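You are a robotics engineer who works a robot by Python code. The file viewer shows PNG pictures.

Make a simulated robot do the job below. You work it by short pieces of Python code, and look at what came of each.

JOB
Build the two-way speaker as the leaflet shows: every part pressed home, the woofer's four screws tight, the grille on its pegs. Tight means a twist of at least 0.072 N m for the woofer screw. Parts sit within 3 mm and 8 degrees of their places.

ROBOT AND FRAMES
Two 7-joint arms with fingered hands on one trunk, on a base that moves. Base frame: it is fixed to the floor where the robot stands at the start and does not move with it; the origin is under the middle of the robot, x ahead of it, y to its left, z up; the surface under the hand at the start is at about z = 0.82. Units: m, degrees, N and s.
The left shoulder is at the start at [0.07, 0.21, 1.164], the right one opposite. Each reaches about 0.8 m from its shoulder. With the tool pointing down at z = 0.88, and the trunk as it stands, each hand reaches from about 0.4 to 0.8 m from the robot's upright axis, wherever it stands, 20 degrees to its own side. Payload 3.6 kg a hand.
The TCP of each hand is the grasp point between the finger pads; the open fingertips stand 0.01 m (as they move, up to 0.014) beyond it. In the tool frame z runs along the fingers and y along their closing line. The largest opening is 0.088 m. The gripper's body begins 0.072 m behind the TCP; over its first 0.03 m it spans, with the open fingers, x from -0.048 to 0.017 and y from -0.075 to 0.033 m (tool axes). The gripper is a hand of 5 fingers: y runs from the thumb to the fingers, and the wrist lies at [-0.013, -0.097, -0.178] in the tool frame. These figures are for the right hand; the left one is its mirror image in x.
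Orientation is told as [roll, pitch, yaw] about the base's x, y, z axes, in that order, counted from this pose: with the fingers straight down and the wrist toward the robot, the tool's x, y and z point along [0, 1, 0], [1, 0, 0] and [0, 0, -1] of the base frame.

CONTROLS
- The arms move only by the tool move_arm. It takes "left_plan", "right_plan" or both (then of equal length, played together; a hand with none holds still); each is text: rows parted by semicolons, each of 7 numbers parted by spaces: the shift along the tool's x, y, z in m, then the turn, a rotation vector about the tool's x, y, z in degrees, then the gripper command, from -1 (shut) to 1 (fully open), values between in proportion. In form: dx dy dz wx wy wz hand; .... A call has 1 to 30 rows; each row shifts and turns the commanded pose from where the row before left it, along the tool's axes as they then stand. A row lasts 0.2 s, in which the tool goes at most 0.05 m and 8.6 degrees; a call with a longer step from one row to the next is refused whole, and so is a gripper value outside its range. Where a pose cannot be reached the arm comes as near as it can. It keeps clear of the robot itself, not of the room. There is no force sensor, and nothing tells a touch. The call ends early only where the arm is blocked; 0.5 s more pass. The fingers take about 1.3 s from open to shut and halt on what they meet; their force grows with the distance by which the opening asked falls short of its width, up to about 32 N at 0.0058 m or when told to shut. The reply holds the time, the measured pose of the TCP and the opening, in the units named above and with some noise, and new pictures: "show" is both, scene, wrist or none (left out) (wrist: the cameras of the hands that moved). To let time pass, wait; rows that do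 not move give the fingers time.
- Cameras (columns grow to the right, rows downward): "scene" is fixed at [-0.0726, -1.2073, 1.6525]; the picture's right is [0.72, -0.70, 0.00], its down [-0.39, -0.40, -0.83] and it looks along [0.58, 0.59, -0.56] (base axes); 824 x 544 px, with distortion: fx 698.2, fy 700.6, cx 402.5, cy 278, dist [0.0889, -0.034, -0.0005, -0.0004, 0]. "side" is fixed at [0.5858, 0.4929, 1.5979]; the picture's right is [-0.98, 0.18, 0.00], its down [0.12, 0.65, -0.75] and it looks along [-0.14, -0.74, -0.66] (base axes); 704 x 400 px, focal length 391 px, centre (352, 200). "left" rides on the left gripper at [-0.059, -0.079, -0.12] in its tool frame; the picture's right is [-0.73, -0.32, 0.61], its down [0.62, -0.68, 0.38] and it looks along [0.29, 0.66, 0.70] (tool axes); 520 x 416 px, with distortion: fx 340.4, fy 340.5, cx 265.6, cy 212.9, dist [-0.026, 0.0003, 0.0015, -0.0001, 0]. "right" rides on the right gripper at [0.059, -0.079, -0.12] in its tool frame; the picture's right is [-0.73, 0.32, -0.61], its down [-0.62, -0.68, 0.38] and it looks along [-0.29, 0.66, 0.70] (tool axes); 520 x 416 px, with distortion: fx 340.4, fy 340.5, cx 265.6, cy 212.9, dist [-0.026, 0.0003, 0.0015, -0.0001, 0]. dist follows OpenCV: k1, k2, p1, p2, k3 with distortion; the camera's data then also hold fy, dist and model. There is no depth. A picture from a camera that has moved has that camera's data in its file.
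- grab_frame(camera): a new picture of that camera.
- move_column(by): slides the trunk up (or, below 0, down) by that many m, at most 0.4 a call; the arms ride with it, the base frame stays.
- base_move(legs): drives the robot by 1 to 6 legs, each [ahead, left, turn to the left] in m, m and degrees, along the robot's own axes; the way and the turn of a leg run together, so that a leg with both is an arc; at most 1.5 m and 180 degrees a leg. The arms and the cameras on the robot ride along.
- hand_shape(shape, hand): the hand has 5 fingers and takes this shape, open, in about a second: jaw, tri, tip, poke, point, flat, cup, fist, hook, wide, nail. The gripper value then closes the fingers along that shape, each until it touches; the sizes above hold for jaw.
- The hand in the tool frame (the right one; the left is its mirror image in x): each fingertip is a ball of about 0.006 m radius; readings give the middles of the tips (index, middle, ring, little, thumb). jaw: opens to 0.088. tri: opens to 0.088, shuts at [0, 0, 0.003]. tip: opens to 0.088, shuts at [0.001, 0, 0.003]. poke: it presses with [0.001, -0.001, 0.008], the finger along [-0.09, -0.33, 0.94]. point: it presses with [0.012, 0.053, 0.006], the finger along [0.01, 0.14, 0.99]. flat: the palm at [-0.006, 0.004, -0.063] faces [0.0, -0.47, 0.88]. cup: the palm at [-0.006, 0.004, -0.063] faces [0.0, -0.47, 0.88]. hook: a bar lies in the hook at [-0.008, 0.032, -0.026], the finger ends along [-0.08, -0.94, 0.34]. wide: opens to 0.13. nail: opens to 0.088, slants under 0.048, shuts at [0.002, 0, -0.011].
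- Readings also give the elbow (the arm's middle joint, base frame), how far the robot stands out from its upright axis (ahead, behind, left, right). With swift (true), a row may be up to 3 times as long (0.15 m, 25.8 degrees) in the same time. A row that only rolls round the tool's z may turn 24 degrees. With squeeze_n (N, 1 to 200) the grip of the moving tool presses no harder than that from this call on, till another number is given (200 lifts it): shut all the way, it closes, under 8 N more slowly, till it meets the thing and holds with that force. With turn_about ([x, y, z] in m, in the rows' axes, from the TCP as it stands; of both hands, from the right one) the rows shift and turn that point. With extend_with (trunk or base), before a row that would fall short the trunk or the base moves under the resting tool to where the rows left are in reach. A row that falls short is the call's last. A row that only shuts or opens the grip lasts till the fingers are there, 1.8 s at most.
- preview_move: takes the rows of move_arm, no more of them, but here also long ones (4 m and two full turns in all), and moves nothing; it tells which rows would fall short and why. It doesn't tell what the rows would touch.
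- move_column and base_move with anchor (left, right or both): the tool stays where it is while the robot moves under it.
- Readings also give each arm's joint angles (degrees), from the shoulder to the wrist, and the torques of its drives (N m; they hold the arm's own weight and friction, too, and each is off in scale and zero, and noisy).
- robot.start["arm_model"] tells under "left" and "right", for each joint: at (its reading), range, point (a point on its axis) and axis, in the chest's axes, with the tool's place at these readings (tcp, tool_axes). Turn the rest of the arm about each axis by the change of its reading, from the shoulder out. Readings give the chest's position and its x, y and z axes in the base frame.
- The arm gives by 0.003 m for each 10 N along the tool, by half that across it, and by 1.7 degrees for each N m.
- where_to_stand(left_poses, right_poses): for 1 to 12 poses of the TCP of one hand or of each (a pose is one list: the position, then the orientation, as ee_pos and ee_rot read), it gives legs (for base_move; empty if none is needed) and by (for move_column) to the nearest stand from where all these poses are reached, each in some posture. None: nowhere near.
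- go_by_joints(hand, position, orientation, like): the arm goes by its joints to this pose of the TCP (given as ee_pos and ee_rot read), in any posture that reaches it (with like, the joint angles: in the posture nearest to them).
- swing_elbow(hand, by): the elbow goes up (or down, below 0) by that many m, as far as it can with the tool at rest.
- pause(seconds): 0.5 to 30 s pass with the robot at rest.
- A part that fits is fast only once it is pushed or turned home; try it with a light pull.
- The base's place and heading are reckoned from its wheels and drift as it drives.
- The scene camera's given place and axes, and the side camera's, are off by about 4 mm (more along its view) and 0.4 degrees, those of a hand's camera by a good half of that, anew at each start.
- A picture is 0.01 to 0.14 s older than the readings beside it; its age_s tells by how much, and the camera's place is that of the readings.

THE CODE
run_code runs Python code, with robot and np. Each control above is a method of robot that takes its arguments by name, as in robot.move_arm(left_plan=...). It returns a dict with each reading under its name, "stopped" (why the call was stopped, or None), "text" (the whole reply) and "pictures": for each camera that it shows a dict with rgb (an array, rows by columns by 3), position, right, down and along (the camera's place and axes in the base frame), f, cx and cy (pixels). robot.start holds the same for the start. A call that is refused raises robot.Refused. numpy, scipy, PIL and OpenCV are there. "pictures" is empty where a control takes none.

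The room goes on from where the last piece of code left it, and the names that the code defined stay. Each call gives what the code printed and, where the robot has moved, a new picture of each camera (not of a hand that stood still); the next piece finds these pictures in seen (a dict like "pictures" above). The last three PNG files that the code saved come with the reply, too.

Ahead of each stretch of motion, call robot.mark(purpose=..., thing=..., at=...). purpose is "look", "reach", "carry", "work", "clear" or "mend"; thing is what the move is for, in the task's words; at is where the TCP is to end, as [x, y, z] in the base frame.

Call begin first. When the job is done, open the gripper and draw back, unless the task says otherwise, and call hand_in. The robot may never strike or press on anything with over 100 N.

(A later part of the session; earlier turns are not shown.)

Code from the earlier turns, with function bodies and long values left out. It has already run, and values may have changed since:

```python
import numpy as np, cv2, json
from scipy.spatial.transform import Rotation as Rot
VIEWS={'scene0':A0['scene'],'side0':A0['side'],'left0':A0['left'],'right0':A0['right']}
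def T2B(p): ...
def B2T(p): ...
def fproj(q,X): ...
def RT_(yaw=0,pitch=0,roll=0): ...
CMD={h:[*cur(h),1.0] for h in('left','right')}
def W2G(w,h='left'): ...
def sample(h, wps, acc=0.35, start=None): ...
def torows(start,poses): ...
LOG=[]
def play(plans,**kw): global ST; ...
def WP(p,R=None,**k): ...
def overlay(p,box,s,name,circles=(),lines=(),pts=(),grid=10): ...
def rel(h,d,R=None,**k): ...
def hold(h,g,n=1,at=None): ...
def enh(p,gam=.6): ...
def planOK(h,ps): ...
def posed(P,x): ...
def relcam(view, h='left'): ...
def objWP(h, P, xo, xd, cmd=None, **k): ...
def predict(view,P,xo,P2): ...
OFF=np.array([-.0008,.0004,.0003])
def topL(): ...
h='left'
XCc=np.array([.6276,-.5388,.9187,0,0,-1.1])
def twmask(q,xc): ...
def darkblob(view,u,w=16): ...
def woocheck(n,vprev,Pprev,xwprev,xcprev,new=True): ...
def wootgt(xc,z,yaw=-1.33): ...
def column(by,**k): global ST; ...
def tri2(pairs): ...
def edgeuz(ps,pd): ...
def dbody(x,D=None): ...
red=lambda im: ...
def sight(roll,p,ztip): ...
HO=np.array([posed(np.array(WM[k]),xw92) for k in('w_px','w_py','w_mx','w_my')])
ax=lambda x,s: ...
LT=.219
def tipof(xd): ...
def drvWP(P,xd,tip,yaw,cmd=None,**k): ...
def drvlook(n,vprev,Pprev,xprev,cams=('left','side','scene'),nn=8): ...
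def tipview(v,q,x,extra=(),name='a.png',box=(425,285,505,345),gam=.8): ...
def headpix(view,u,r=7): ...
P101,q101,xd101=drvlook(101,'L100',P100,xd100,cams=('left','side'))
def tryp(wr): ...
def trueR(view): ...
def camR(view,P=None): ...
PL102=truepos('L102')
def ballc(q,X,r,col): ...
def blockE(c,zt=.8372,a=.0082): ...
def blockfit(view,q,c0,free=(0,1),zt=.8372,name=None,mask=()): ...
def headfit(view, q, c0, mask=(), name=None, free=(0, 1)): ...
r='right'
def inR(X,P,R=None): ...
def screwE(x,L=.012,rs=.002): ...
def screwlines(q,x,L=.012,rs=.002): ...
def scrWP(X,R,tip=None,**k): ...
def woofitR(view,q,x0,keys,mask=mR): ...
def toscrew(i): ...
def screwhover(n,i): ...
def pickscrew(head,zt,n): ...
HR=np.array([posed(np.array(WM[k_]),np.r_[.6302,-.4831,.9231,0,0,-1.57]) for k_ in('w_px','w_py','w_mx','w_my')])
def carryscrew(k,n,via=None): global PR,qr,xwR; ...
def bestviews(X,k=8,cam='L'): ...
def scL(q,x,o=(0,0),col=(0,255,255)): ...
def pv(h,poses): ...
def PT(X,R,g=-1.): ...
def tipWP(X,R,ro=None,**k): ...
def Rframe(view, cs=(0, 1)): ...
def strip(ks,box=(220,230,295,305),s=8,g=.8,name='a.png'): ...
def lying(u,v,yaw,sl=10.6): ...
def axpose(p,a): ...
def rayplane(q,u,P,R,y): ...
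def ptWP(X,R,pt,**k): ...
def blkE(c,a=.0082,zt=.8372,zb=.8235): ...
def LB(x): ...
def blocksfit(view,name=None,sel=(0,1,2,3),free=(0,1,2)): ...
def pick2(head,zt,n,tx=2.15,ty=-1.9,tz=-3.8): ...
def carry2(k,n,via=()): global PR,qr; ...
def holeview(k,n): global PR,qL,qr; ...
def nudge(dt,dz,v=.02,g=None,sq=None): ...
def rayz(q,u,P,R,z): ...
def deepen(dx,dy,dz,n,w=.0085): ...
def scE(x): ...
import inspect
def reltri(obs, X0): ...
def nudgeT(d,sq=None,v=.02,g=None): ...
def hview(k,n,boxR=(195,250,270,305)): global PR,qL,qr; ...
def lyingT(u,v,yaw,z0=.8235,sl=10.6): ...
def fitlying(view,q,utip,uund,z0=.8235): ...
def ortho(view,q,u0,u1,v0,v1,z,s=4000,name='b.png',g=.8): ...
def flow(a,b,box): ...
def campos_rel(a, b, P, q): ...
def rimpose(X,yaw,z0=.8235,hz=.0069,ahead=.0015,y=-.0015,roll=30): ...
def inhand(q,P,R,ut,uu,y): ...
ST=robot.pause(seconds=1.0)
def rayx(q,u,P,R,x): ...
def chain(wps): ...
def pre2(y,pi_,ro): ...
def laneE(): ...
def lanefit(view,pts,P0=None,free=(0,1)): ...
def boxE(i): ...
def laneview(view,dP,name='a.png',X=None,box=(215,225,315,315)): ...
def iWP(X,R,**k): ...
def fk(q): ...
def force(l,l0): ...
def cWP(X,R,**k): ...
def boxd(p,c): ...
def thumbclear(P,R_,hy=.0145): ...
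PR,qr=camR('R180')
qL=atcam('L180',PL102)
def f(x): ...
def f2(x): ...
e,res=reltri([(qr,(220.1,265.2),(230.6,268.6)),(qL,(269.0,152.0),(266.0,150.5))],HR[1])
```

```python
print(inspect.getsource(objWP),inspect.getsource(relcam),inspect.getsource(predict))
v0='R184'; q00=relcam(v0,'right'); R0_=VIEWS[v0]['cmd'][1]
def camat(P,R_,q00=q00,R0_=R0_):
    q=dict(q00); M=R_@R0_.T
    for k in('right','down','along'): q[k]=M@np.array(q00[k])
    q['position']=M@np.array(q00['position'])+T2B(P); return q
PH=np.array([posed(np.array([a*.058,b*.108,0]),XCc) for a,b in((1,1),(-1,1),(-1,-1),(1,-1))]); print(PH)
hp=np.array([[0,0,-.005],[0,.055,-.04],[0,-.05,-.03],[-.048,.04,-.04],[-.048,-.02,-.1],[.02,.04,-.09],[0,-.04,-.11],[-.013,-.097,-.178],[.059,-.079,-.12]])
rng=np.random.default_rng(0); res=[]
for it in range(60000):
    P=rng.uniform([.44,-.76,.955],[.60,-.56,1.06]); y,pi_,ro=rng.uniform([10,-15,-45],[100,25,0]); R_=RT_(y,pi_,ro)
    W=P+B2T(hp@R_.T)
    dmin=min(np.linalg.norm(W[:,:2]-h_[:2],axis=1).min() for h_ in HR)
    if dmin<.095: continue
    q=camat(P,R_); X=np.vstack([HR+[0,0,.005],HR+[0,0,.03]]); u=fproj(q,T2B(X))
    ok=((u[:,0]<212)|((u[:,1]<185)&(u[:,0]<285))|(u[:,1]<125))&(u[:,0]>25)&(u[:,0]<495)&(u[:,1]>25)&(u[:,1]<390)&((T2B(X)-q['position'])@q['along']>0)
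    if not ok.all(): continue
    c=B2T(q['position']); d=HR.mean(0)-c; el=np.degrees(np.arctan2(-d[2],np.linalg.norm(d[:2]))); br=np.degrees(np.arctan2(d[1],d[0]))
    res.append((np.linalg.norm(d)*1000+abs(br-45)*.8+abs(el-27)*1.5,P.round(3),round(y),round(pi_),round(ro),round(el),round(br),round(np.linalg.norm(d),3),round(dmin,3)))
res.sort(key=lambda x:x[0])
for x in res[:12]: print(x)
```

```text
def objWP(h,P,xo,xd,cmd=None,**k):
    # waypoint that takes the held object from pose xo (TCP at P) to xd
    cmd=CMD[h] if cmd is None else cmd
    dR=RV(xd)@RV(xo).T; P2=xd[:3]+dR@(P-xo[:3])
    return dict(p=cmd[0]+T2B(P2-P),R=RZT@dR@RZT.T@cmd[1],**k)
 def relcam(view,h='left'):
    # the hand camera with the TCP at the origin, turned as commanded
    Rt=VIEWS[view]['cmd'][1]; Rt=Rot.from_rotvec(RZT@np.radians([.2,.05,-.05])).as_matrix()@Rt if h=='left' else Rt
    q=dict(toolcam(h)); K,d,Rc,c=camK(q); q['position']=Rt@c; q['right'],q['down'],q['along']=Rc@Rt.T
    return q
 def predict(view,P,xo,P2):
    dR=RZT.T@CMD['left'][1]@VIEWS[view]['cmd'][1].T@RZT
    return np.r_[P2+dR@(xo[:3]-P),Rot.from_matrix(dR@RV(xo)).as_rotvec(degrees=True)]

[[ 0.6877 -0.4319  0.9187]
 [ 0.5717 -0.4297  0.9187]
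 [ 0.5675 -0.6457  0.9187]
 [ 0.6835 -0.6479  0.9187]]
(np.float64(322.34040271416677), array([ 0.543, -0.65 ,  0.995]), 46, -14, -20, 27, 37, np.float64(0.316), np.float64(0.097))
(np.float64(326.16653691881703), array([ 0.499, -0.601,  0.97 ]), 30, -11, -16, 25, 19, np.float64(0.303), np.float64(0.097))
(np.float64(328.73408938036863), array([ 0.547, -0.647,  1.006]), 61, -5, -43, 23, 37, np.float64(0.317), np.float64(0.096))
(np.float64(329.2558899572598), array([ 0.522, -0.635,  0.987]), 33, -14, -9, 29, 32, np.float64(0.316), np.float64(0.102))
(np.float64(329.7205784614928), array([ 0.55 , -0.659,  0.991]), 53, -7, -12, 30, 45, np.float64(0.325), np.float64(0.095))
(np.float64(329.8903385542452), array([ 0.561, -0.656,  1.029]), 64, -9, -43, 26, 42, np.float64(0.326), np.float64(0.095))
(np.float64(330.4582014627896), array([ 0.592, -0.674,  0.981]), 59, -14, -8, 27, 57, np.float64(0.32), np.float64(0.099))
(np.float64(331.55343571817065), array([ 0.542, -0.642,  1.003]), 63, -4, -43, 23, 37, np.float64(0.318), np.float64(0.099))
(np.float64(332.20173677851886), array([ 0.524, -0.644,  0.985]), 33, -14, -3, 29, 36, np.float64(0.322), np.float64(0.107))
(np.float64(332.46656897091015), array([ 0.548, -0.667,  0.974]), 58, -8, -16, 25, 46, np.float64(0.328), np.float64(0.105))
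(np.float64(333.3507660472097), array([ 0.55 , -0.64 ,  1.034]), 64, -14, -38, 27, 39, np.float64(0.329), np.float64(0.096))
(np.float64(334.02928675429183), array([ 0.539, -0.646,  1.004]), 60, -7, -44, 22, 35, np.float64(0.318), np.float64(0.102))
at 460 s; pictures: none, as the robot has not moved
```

```python
Pl,ql,xd=drvlook(185,'L101',P101,xd101,cams=('left',)); print(Pl,xd)
tipview('L185',ql,xd)
print('wrist',Pl+B2T(CMD[h][1]@[.013,-.097,-.178]),'elbow',B2T(ST['left_elbow']),ST['left_joint angles'])
aml=robot.start['arm_model']['left']
def fkh(q,am):
    Rm=np.eye(3); t=np.zeros(3); A=[];Pn=[]
    for j in range(7):
        a=Rm@np.array(am['axis'][j]); p=Rm@np.array(am['point'][j])+t; A.append(a);Pn.append(p)
        Rj_=Rot.from_rotvec(a/np.linalg.norm(a)*np.radians(q[j]-am['at'][j])).as_matrix(); Rm=Rj_@Rm; t=Rj_@(t-p)+p
    return np.array(A),np.array(Pn),Rm@np.array(am['tcp'])+t
A,Pn,tc=fkh(ST['left_joint angles'],aml); Cx=np.array(ST['chest axes']).T
print(B2T(Pn@Cx.T+ST['chest position']),B2T(Cx@tc+ST['chest position']))
def forceL(l,l0):
    A,Pn,tc=fkh(l['left_joint angles'],aml); Cx=np.array(l['chest axes']).T
    J=np.array([np.cross(A[j],tc-Pn[j]) for j in range(7)]); dt=np.array(l['left_joint torques'])-np.array(l0['left_joint torques'])
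    w=np.array([1,1,1,1,2,2,2.]); F=np.linalg.lstsq(J*w[:,None],-dt*w,rcond=None)[0]
    return B2T(Cx@F).round(1),(J@F+dt).round(2)
RP=RT_(52,-5,-35); PP=np.array([.535,-.645,.995]); print(fproj(camat(PP,RP),T2B(np.vstack([HR,HR+[0,0,.03]]))))
```

```text
L185 tool by cam pose [ 0.5765 -0.1341  1.096 ] minus cmd [ 1.6  0.5 -1.7] [-0.31 -0.36  0.23]
fit [ 0.5761 -0.1285  1.1152] [ -0.2  -1.  -89.6] [] n 227 med 0.1 sd [0.17 0.26 0.21 0.08 0.16 0.23]
slip [ 0.23  1.09 -0.77 -0.21 -1.03  0.44] tip [ 0.5781 -0.1315  0.8962] moved [ 2.2 -1.9 -0.7]
[ 0.5763 -0.134   1.0952] [  0.5761  -0.1285   1.1152  -0.2133  -1.0287 -89.5638]
wrist [ 0.5567 -0.0341  1.271 ] elbow [0.2805 0.0731 1.2522] [101.1, 74.3, -96.0, 102.0, 125.1, -69.0, -72.3]
[[ 0.1753 -0.2802  1.2319]
 [ 0.1745 -0.2123  1.2317]
 [ 0.1979 -0.1234  1.2362]
 [ 0.2806  0.0765  1.2491]
 [ 0.3764  0.0602  1.2574]
 [ 0.5525 -0.0295  1.2712]
 [ 0.5606 -0.0637  1.2289]] [ 0.5735 -0.1305  1.0966]
[[248.629  105.7274]
 [228.7981  22.7261]
 [191.1272  36.3686]
 [220.228  135.0179]
 [277.2629 101.8323]
 [260.4498  15.3887]
 [229.11    27.6352]
 [253.9982 131.3431]]
at 460 s; pictures: a.png
```

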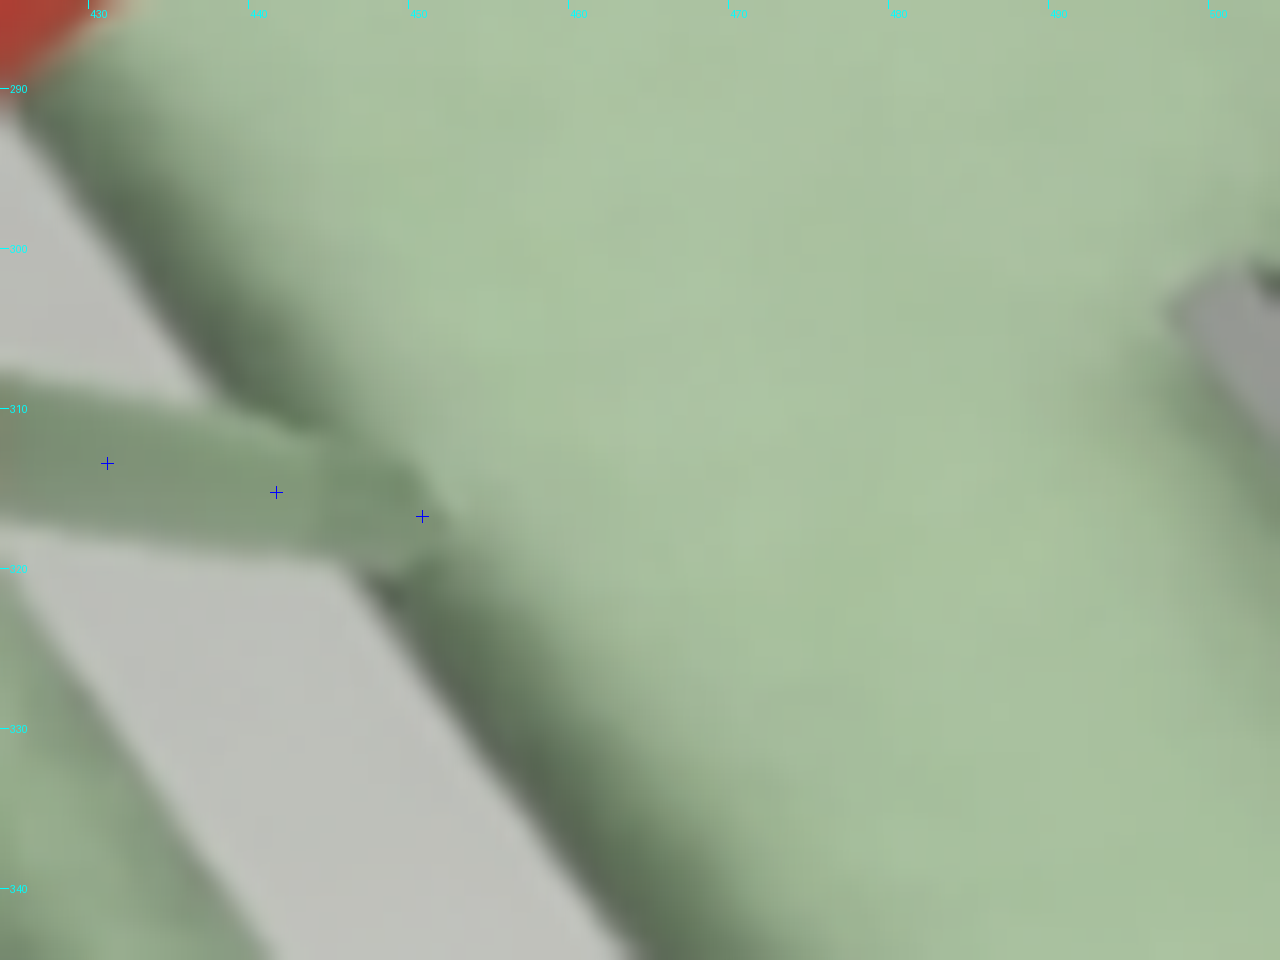

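```python
LTR=.2226
def rtip(xd): return posed(np.array([0,0,-LTR]),xd)
def dWP(P,xd,tip,yaw,**k): return drvWP(P,xd,np.array(tip)+[0,0,LTR-LT],yaw,**k)
for PP,RP in[([.535,-.645,.995],RT_(57,-5,-35)),([.548,-.667,.98],RT_(58,-8,-16)),([.55,-.66,.99],RT_(56,-7,-14)),([.56,-.665,1.0],RT_(62,-7,-22))]:
    PP=np.array(PP)
    psr=sample(r,[rel(r,[0,0,.045],v=.1,b=.018),WP([.575,-.54,1.0],RT_(52,-4,-28),b=.05),WP(PP,RP)])
    print(len(psr),planOK(r,psr),fproj(camat(PP,RP),T2B(HR+[0,0,.005])).round().tolist())
HT=HO+[0,0,.0092]
psl=sample(h,[dWP(Pl,xd,[.59,-.23,.962],-86,b=.06),dWP(Pl,xd,HT[1]+[0,0,.028],-80,b=.015),dWP(Pl,xd,HT[1]+[0,0,.009],-80,v=.07)])
print(len(psl),planOK(h,psl))
```

```text
11 True [[258.0, 123.0], [242.0, 44.0], [207.0, 52.0], [230.0, 148.0]]
11 True [[273.0, 125.0], [238.0, 55.0], [201.0, 61.0], [246.0, 145.0]]
11 True [[266.0, 127.0], [228.0, 59.0], [187.0, 70.0], [237.0, 152.0]]
11 True [[255.0, 132.0], [228.0, 59.0], [186.0, 61.0], [222.0, 149.0]]
12 True
at 460 s; pictures: scene, side
```

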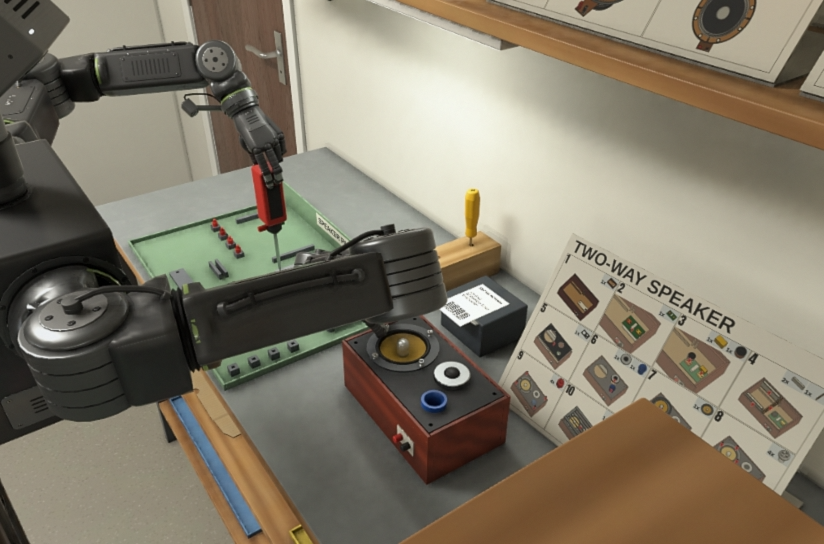

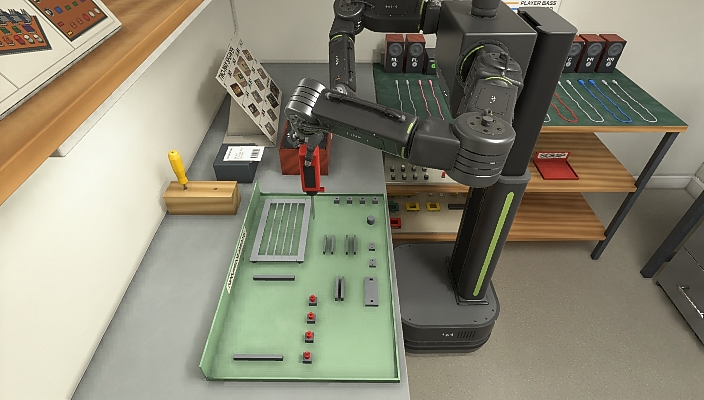

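```python
psl2=hold(h,-1.,4)+psl
N=max(len(psl2),len(psr)); t=robot.preview_move(left_plan=torows(CMD[h],psl2),right_plan=torows(CMD[r],psr+[psr[-1]]*(N-len(psr))))['text']; print(t[:200])
if 'every row is in reach' in t:
    robot.mark(purpose='reach',thing='woofer screw, with the power driver',at=list(psl[-1][0]))
    play({h:psl2,r:list(psr)})
    Pl,ql,xd=drvlook(186,'L185',Pl,xd,cams=('left','right'))
    PRp,qrp=camR('R186')
    def dview(n,k,sL=22,sR=22):
        u=fproj(ql,T2B(HT[k]))[0].astype(int); overlay(enh(VIEWS['L%d'%n],.7),(u[0]-28,u[1]-18,u[0]+20,u[1]+18),sL,'a.png',grid=2)
        u=fproj(qrp,T2B(HR[k]+[0,0,.009]))[0].astype(int); overlay(enh(VIEWS['R%d'%n],.7),(u[0]-20,u[1]-16,u[0]+28,u[1]+16),sR,'b.png',grid=2)
        print('L head',fproj(ql,T2B(HT[k]))[0],'tip',fproj(ql,T2B(rtip(xd)))[0],'R head',fproj(qrp,T2B(HR[k]+[0,0,.0092]))[0],'model tip-head',(rtip(xd)-HT[k])*1000)
    dview(186,1)
```

```text
every row is in reach
left fingertips at the last pose, as now bent (base frame): [[0.54, -0.557, 1.142], [0.555, -0.557, 1.144], [0.557, -0.533, 1.204], [0.567, -0.533, 1.209], [0.548, -0.509, 1.143]
TEXT: ["left joints allow a turn about the tool's z of: [50.0, -150.0]", "right joints allow a turn about the tool's z of: [0.0, -200.0]"]
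left t 464.7 T [ 0.6302 -0.4335  1.1455] rpy [ 10.2  -0.2 -81.4] err mm [ 0.5  3.  -0.4] deg [-0.2  0.3 -0. ] w 0.0277 chest 1.2327 
   q [108.3, 29.2, -98.1, 95.1, 109.2, -51.1, -22.0] 
   tq [19.78, 0.03, 6.35, -1.47, 0.12, 0.88, 0.07] stopped None
right t 464.7 T [ 0.5571 -0.6649  1.0026] rpy [-22.3  -6.9  61.9] err mm [-2.9  0.1  2.6] deg [-0.2 -0.2 -0.1] w 0.0171 chest 1.2327 
   q [106.2, 82.6, -123.1, 131.3, 61.4, -29.2, -5.8] 
   tq [6.21, -2.66, 5.31, 0.98, 0.03, 0.51, 0.04] stopped None
L186 tool by cam pose [ 0.6307 -0.4345  1.1461] minus cmd [1.  2.  0.2] [-0.41  0.15 -0.09]
R186 tool by cam pose [ 0.5574 -0.6644  1.002 ] minus cmd [-2.6  0.6  2. ] [-0.33 -0.29 -0.03]
fit [ 0.6298 -0.4295  1.1654] [  0.4  -0.4 -79.5] [] n 223 med 0.1 sd [0.21 0.22 0.21 0.07 0.16 0.26]
slip [ 0.39  0.06 -0.63  0.39 -0.41  0.49] tip [ 0.6318 -0.4294  0.9464] moved [ 2.4  0.2 -0.6]
L head [456.112  316.9248] tip [450.3521 318.4741] R head [230.8159  60.4885] model tip-head [ 1.6423  1.3202 10.9069]
at 465 s; pictures: scene, right, left, side, a.png, b.png
```

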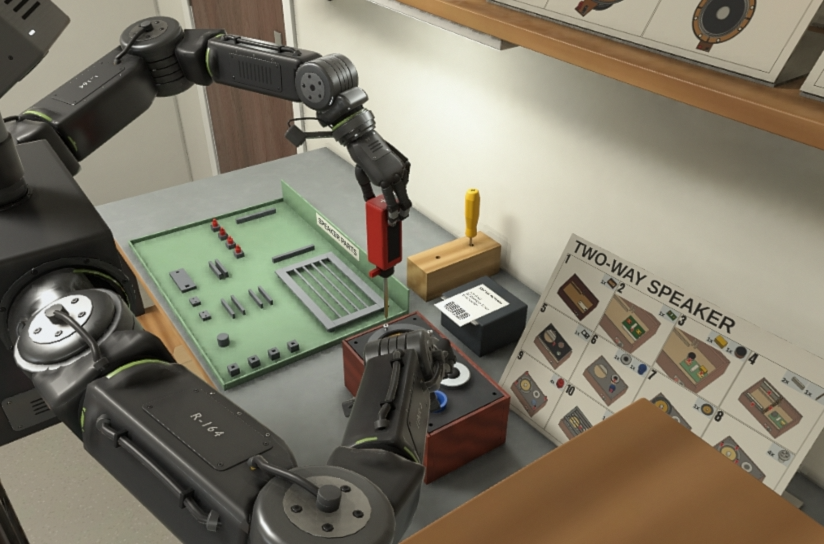

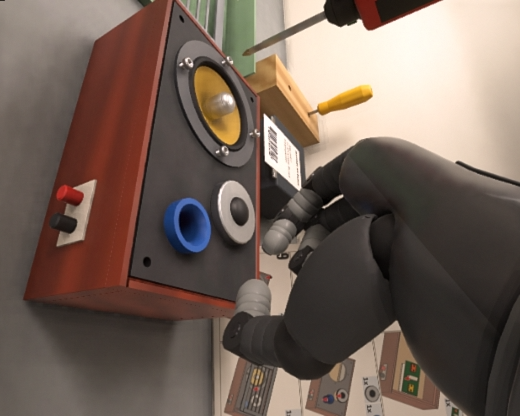

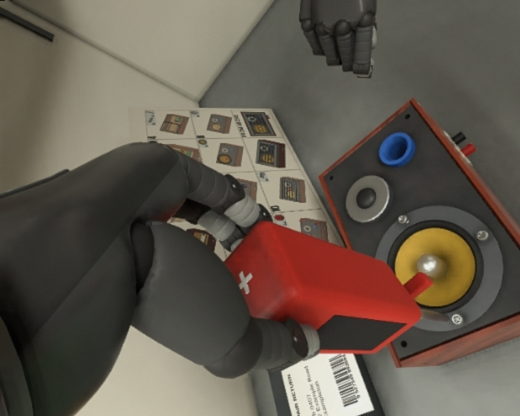

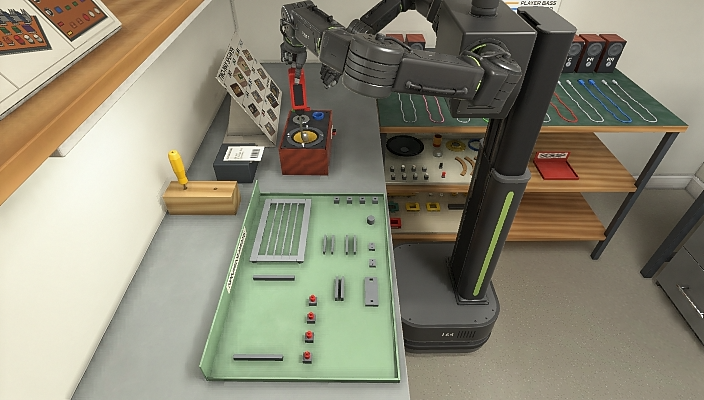

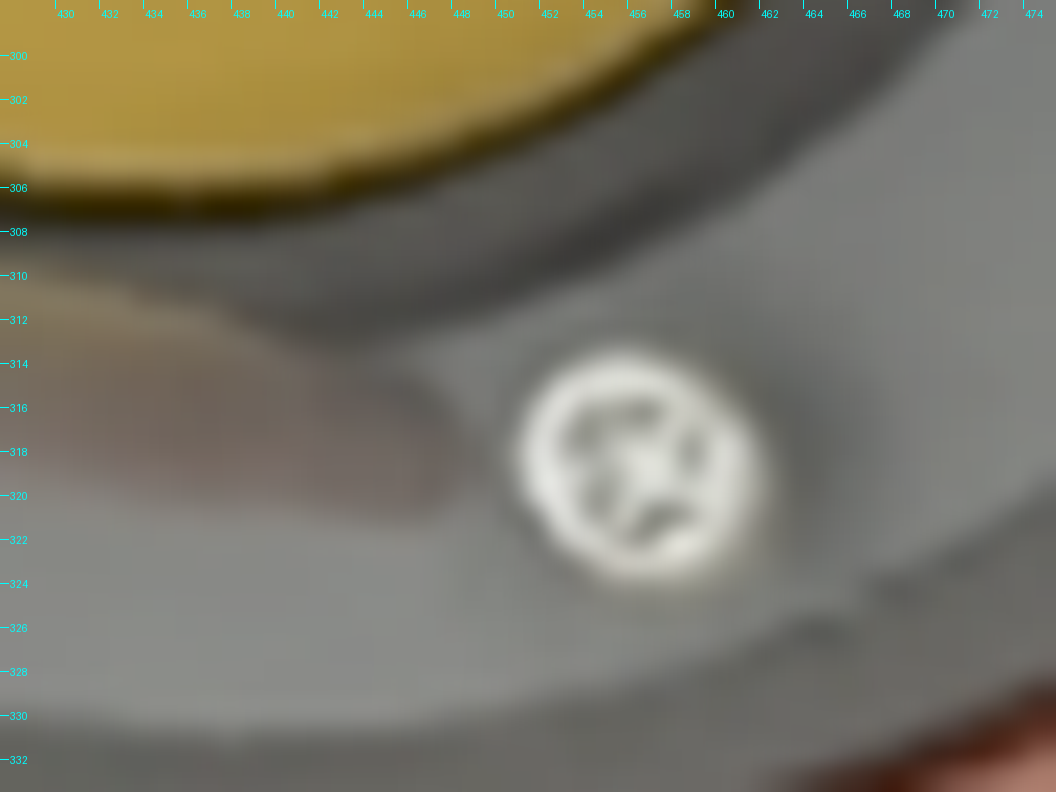

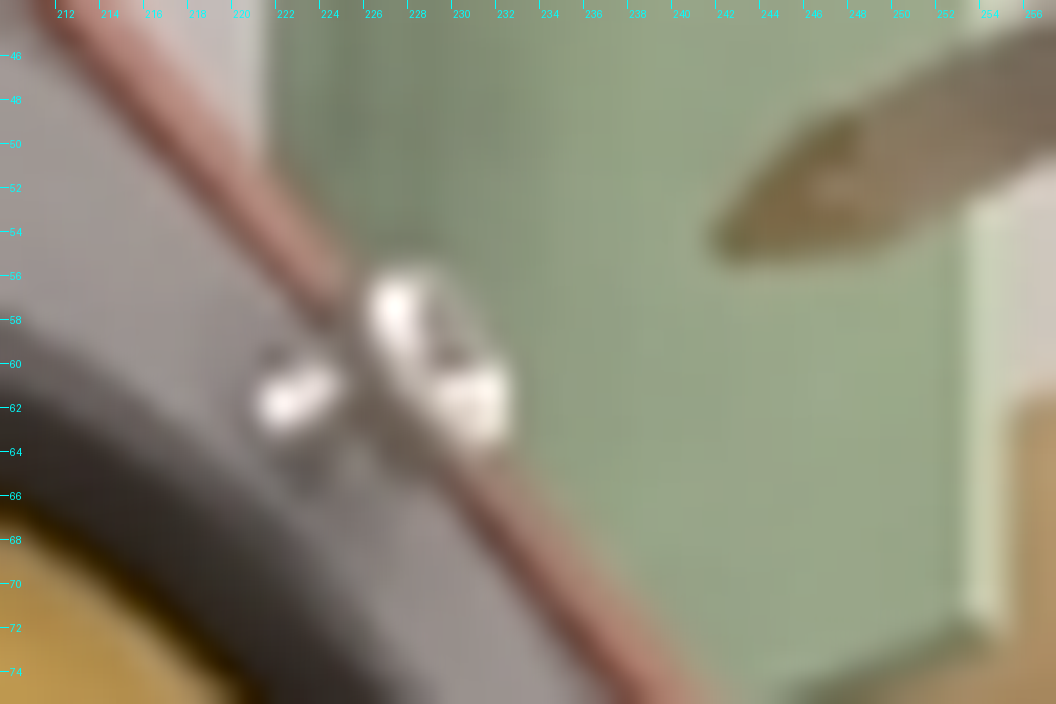

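```python
for q in (ql,qrp):
    J=np.array([(fproj(q,T2B(HT[1]+e*.001))[0]-fproj(q,T2B(HT[1]))[0]) for e in np.eye(3)]).T; print(J.round(2))
for tl in[(449.6,318.4),(449.0,318.3),(450.2,318.5)]:
    print(reltri([(ql,(456.2,318.6),tl),(qrp,(229.9,59.8),(241.7,54.9))],HT[1]))
overlay(enh(VIEWS['R186'],.7),(225,0,365,70),8,'a.png',lines=[(fproj(qrp,T2B(HR[1]+np.array([[0,0,0],[0,0,.05],[0,0,.1]])))+[-.9,-.7],(0,255,255))],grid=10)
```

```text
[[-1.09  0.65 -0.43]
 [ 0.5   1.13 -0.07]]
[[ 0.59  0.02  0.84]
 [ 0.69 -0.75 -0.41]]
(array([ 0.9771,  0.244 , 13.0831]), array([-0.1121,  0.0029, -0.1048, -0.0929]))
(array([ 1.1567,  0.0821, 13.2187]), array([ 0.1213, -0.0031,  0.1134,  0.1004]))
(array([ 0.7976,  0.4062, 12.9476]), array([-0.3454,  0.0093, -0.3228, -0.2862]))
at 465 s; pictures: a.png
```

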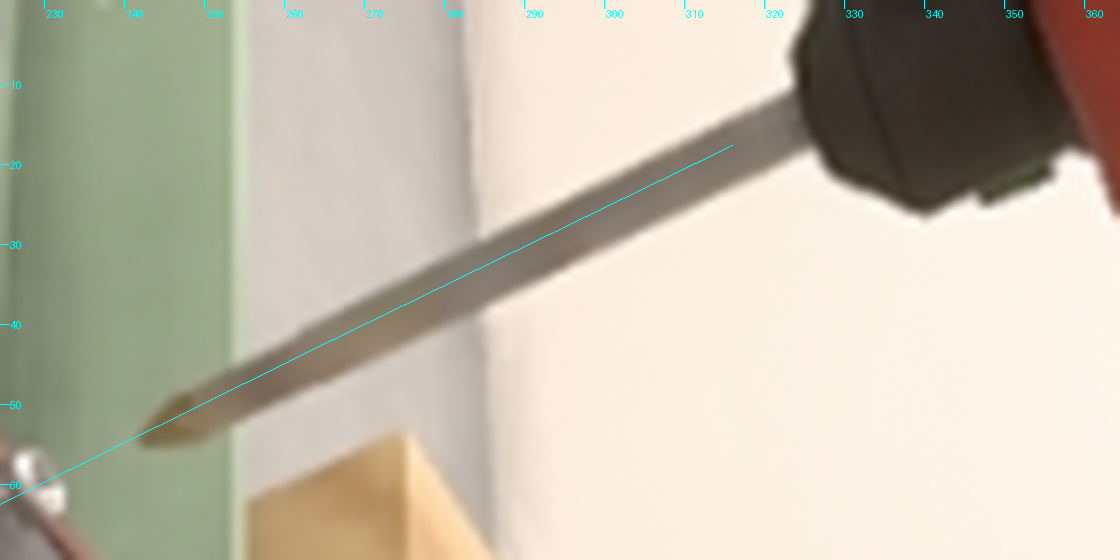

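```python
def lnudge(d,v=.03,fr=.5,hold_=0):
    d=np.array(d,float)/1000
    ps=sample(h,[rel(h,d*[1,1,fr],v=v,b=.002),rel(h,d,v=v)])
    if hold_: ps+=hold(h,ps[-1][2],hold_,at=ps[-1])
    play({h:ps})
def dlook(n,k,prev):
    global Pl,ql,xd,PRp,qrp
    Pl,ql,xd=drvlook(n,'L%d'%prev,Pl,xd,cams=('left','right'),nn=4); PRp,qrp=camR('R%d'%n); dview(n,k)
lnudge((-1.0,-.2,-12.3)); LF0=LOG[-1]
dlook(187,1,186)
```

```text
TEXT: ["left joints allow a turn about the tool's z of: [60.0, -150.0]"]
left t 465.7 T [ 0.6298 -0.4348  1.1352] rpy [ 10.2  -0.2 -81.4] err mm [1.1 1.8 1.6] deg [-0.2  0.3 -0. ] w 0.0277 chest 1.2327 
   q [107.3, 29.3, -98.6, 95.8, 107.9, -50.0, -21.4] 
   tq [19.54, 0.03, 6.01, -1.23, 0.01, 1.06, 0.13] stopped None
L187 tool by cam pose [ 0.6287 -0.4363  1.1344] minus cmd [0.  0.3 0.8] [-0.33  0.13 -0.11]
R187 tool by cam pose [ 0.5573 -0.6645  1.002 ] minus cmd [-2.7  0.5  2. ] [-0.3  -0.27 -0.04]
fit [ 0.6292 -0.4314  1.1543] [  0.6  -0.1 -80.5] [] n 222 med 0.16 sd [0.23 0.25 0.24 0.07 0.17 0.26]
slip [ 0.57 -0.2  -0.08  0.17  0.3  -0.95] tip [ 0.6308 -0.4301  0.9353] moved [ 0.1  0.9 -0.1]
L head [451.0157 318.5714] tip [450.8581 319.6601] R head [230.8982  60.4246] model tip-head [ 0.6095  0.6591 -0.1987]
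at 466 s; pictures: scene, left, side, a.png, b.png
```

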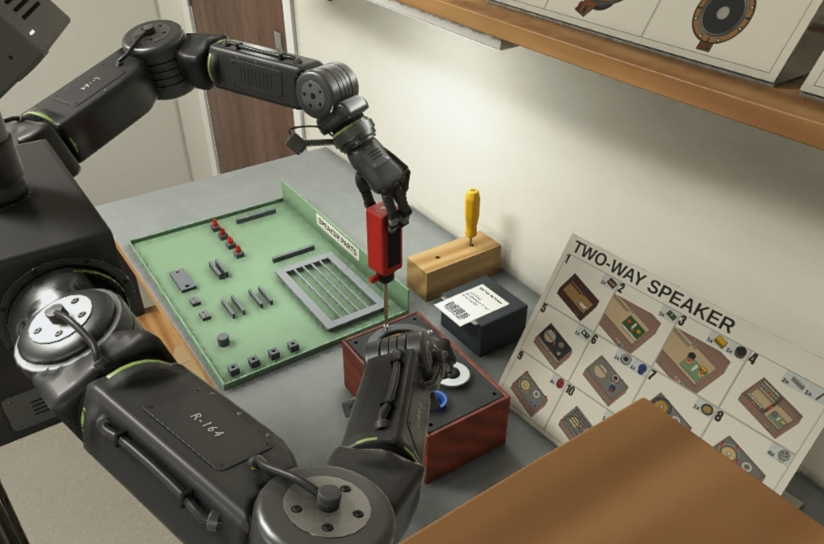

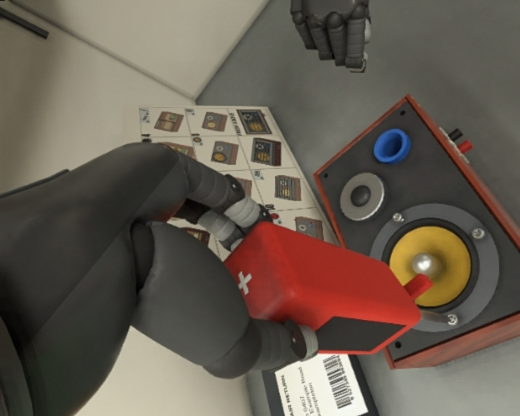

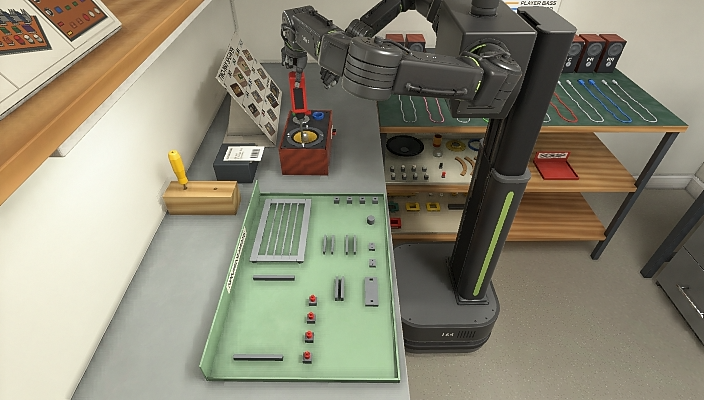

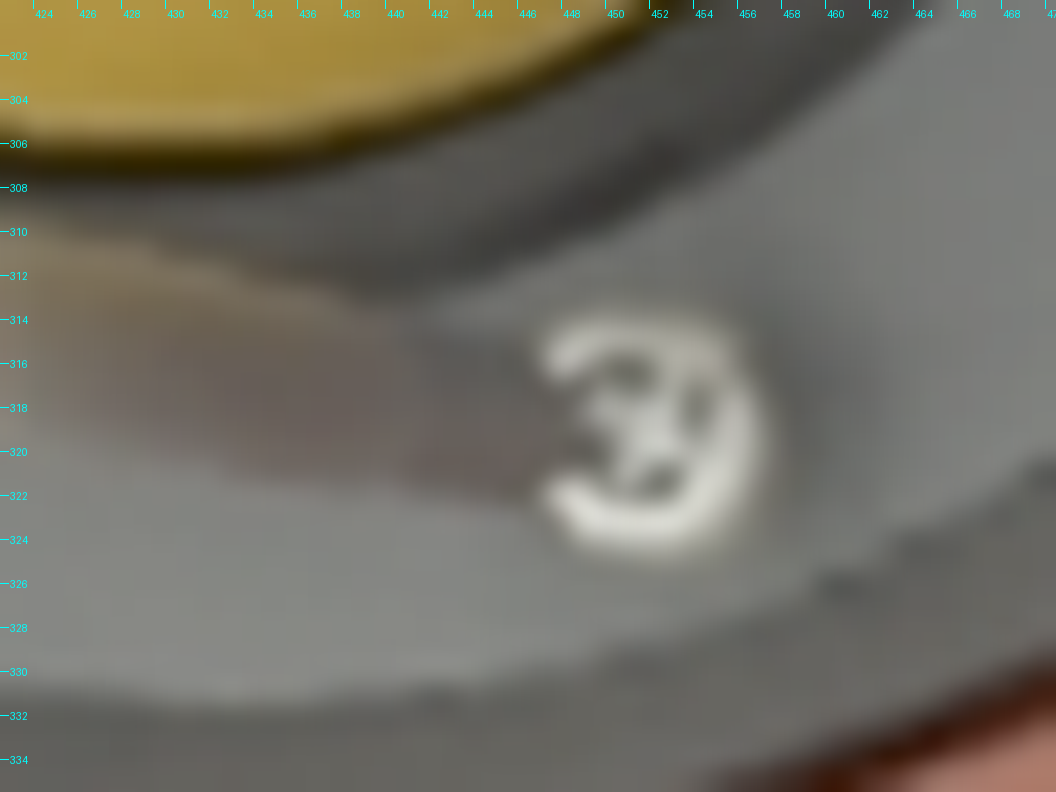

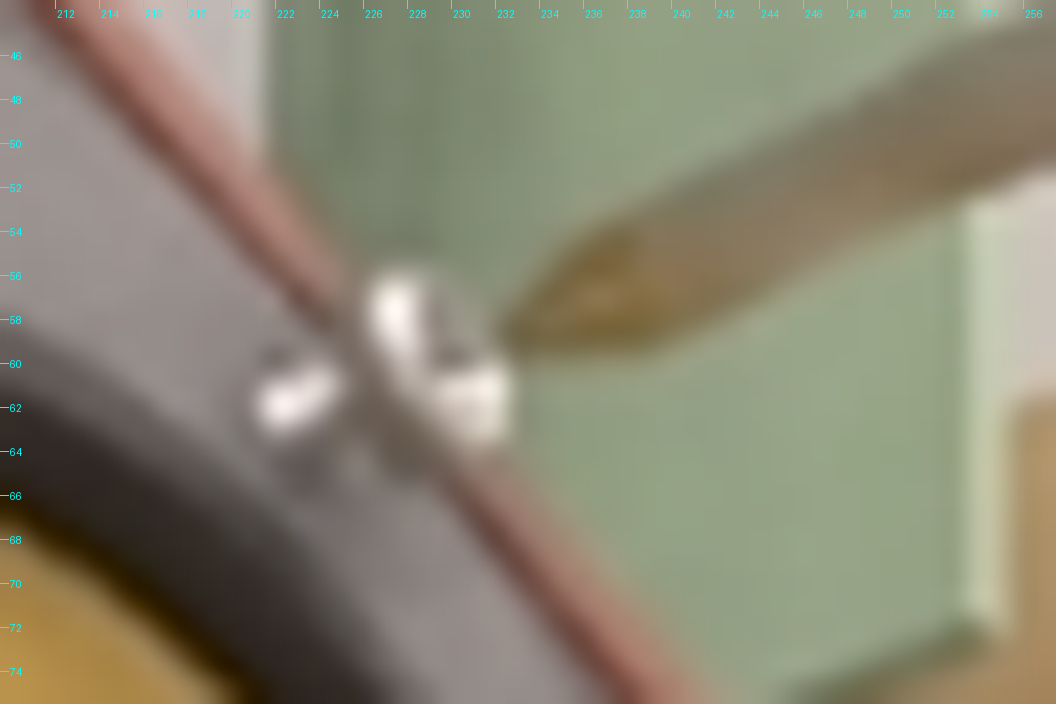

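```python
print(reltri([(ql,(451.5,319.2),(450.0,319.5)),(qrp,(229.9,59.8),(231.7,59.2))],HT[1]))
robot.mark(purpose='work',thing='woofer screw',at=list(CMD[h][0]+[0,0,-.012]))
lnudge((-.5,-.2,-5.2),v=.015,fr=.3); print(forceL(LOG[-1],LF0))
dlook(188,1,187)
```

```text
(array([0.5471, 0.1299, 1.8925]), array([ 0.1155, -0.0045,  0.1099,  0.0958]))
TEXT: ["left joints allow a turn about the tool's z of: [60.0, -150.0]"]
left t 466.4 T [ 0.6301 -0.4345  1.13  ] rpy [ 10.2  -0.4 -81.4] err mm [2.  2.4 1.6] deg [-0.4  0.2 -0. ] w 0.0277 chest 1.2327 
   q [106.9, 29.4, -98.8, 96.0, 107.4, -49.5, -21.3] 
   tq [18.42, 0.17, 5.28, -0.98, -0.01, 0.74, 0.14] stopped None
(array([ 0.3, -0.6,  2. ]), array([-0.19,  0.1 ,  0.2 ,  0.01, -0.01,  0.  ,  0.01]))
L188 tool by cam pose [ 0.6303 -0.434   1.128 ] minus cmd [ 2.2  2.9 -0.4] [-0.29  0.2  -0.02]
R188 tool by cam pose [ 0.5573 -0.6646  1.002 ] minus cmd [-2.7  0.4  2. ] [-0.3  -0.27 -0.04]
fit [ 0.6303 -0.4301  1.1486] [  0.5   0.1 -80.5] [] n 224 med 0.14 sd [0.22 0.24 0.23 0.07 0.17 0.25]
slip [ 0.17 -0.1   0.05 -0.08  0.24 -0.08] tip [ 0.6311 -0.4285  0.9296] moved [-0.6  0.2  0.1]
L head [448.5832 316.0634] tip [451.7207 319.597 ] R head [230.9237  60.406 ] model tip-head [ 0.9359  2.2433 -5.9304]
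at 466 s; pictures: scene, left, side, a.png, b.png
```

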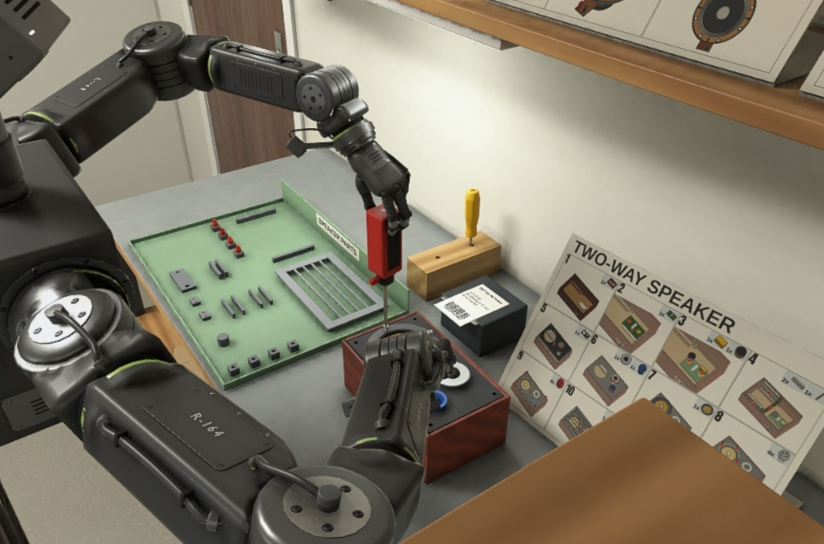

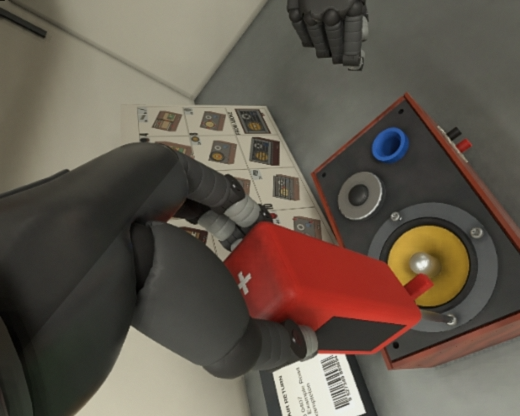

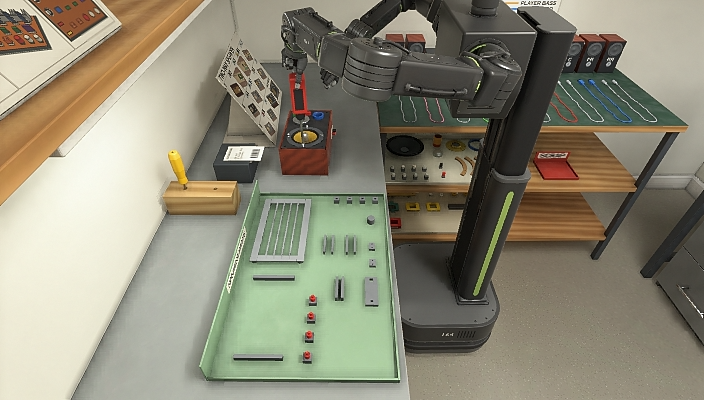

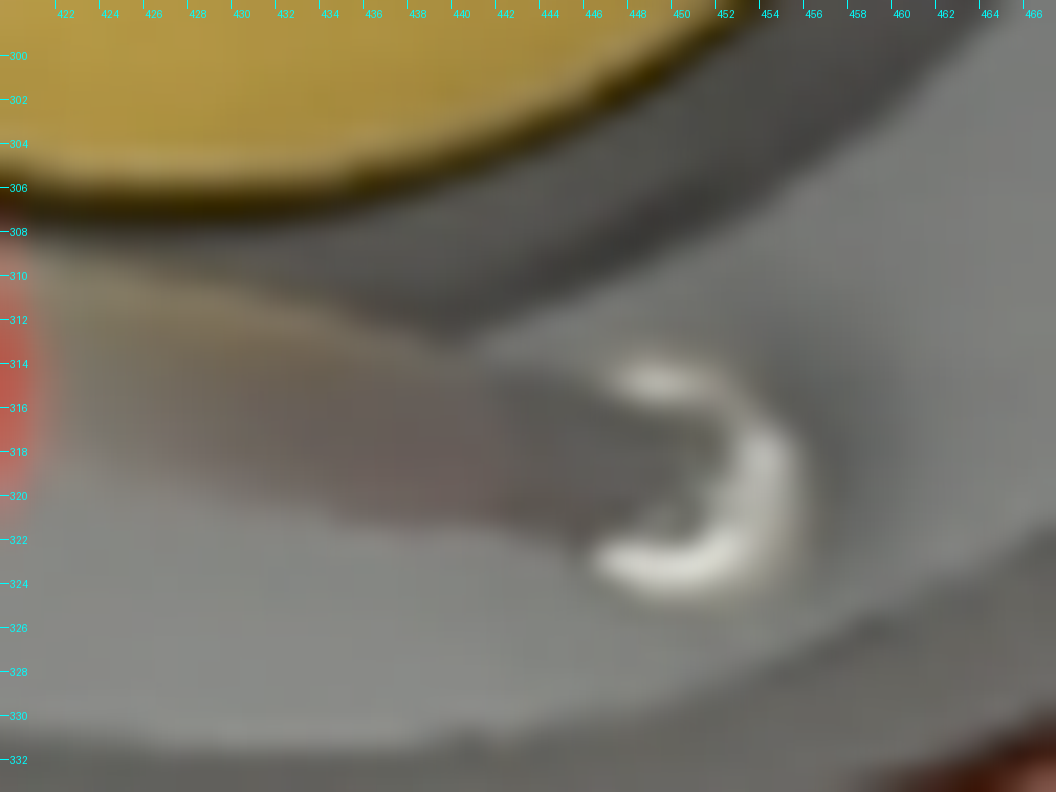

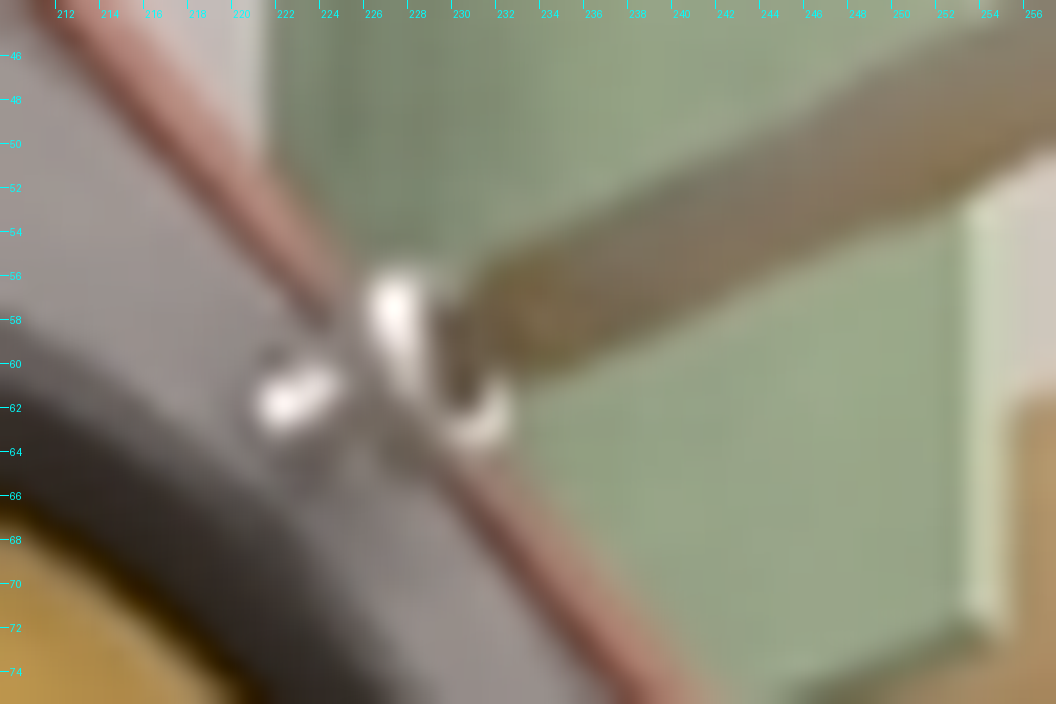

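```python
def lpress(seq):
    p0,R_,g=CMD[h]; play({h:[(p0+np.array([0,0,-z/1000]),R_,g) for z in seq]})
lpress([2,4.2,5.2,5.9,6.6,7.3]); print(forceL(LOG[-1],LF0))
dlook(189,1,188)
```

```text
TEXT: ["left joints allow a turn about the tool's z of: [60.0, -150.0]"]
left t 468.0 T [ 0.6285 -0.437   1.127 ] rpy [ 10.5  -0.4 -81.3] err mm [ 0.4 -0.1  5.9] deg [-0.3 -0.1  0.1] w 0.0284 chest 1.2329 
   q [106.4, 29.3, -98.9, 96.1, 106.7, -49.2, -21.1] 
   tq [11.1, -1.87, 0.79, -0.34, -0.06, -0.87, 0.06] stopped None
(array([-0. ,  1.2, 16.6]), array([-0.92, -0.37,  1.32, -0.87, -0.01, -0.46, -0.05]))
L189 tool by cam pose [ 0.6289 -0.4361  1.1273] minus cmd [0.7 0.7 6.2] [-0.32 -0.19  0.01]
R189 tool by cam pose [ 0.5561 -0.6641  1.0003] minus cmd [-3.9  0.9  0.3] [-0.21 -0.22 -0.17]
fit [ 0.6288 -0.432   1.1479] [  0.5   0.1 -80.7] [] n 223 med 0.13 sd [0.23 0.25 0.24 0.07 0.17 0.26]
slip [-0.04  0.47  1.22 -0.04 -0.02 -0.19] tip [ 0.6295 -0.4305  0.9289] moved [-0.1  0.3  1.2]
L head [447.5483 319.4325] tip [451.4609 319.8534] R head [232.2706  60.6748] model tip-head [-0.6368  0.2474 -6.5764]
at 469 s; pictures: scene, left, side, a.png, b.png
```

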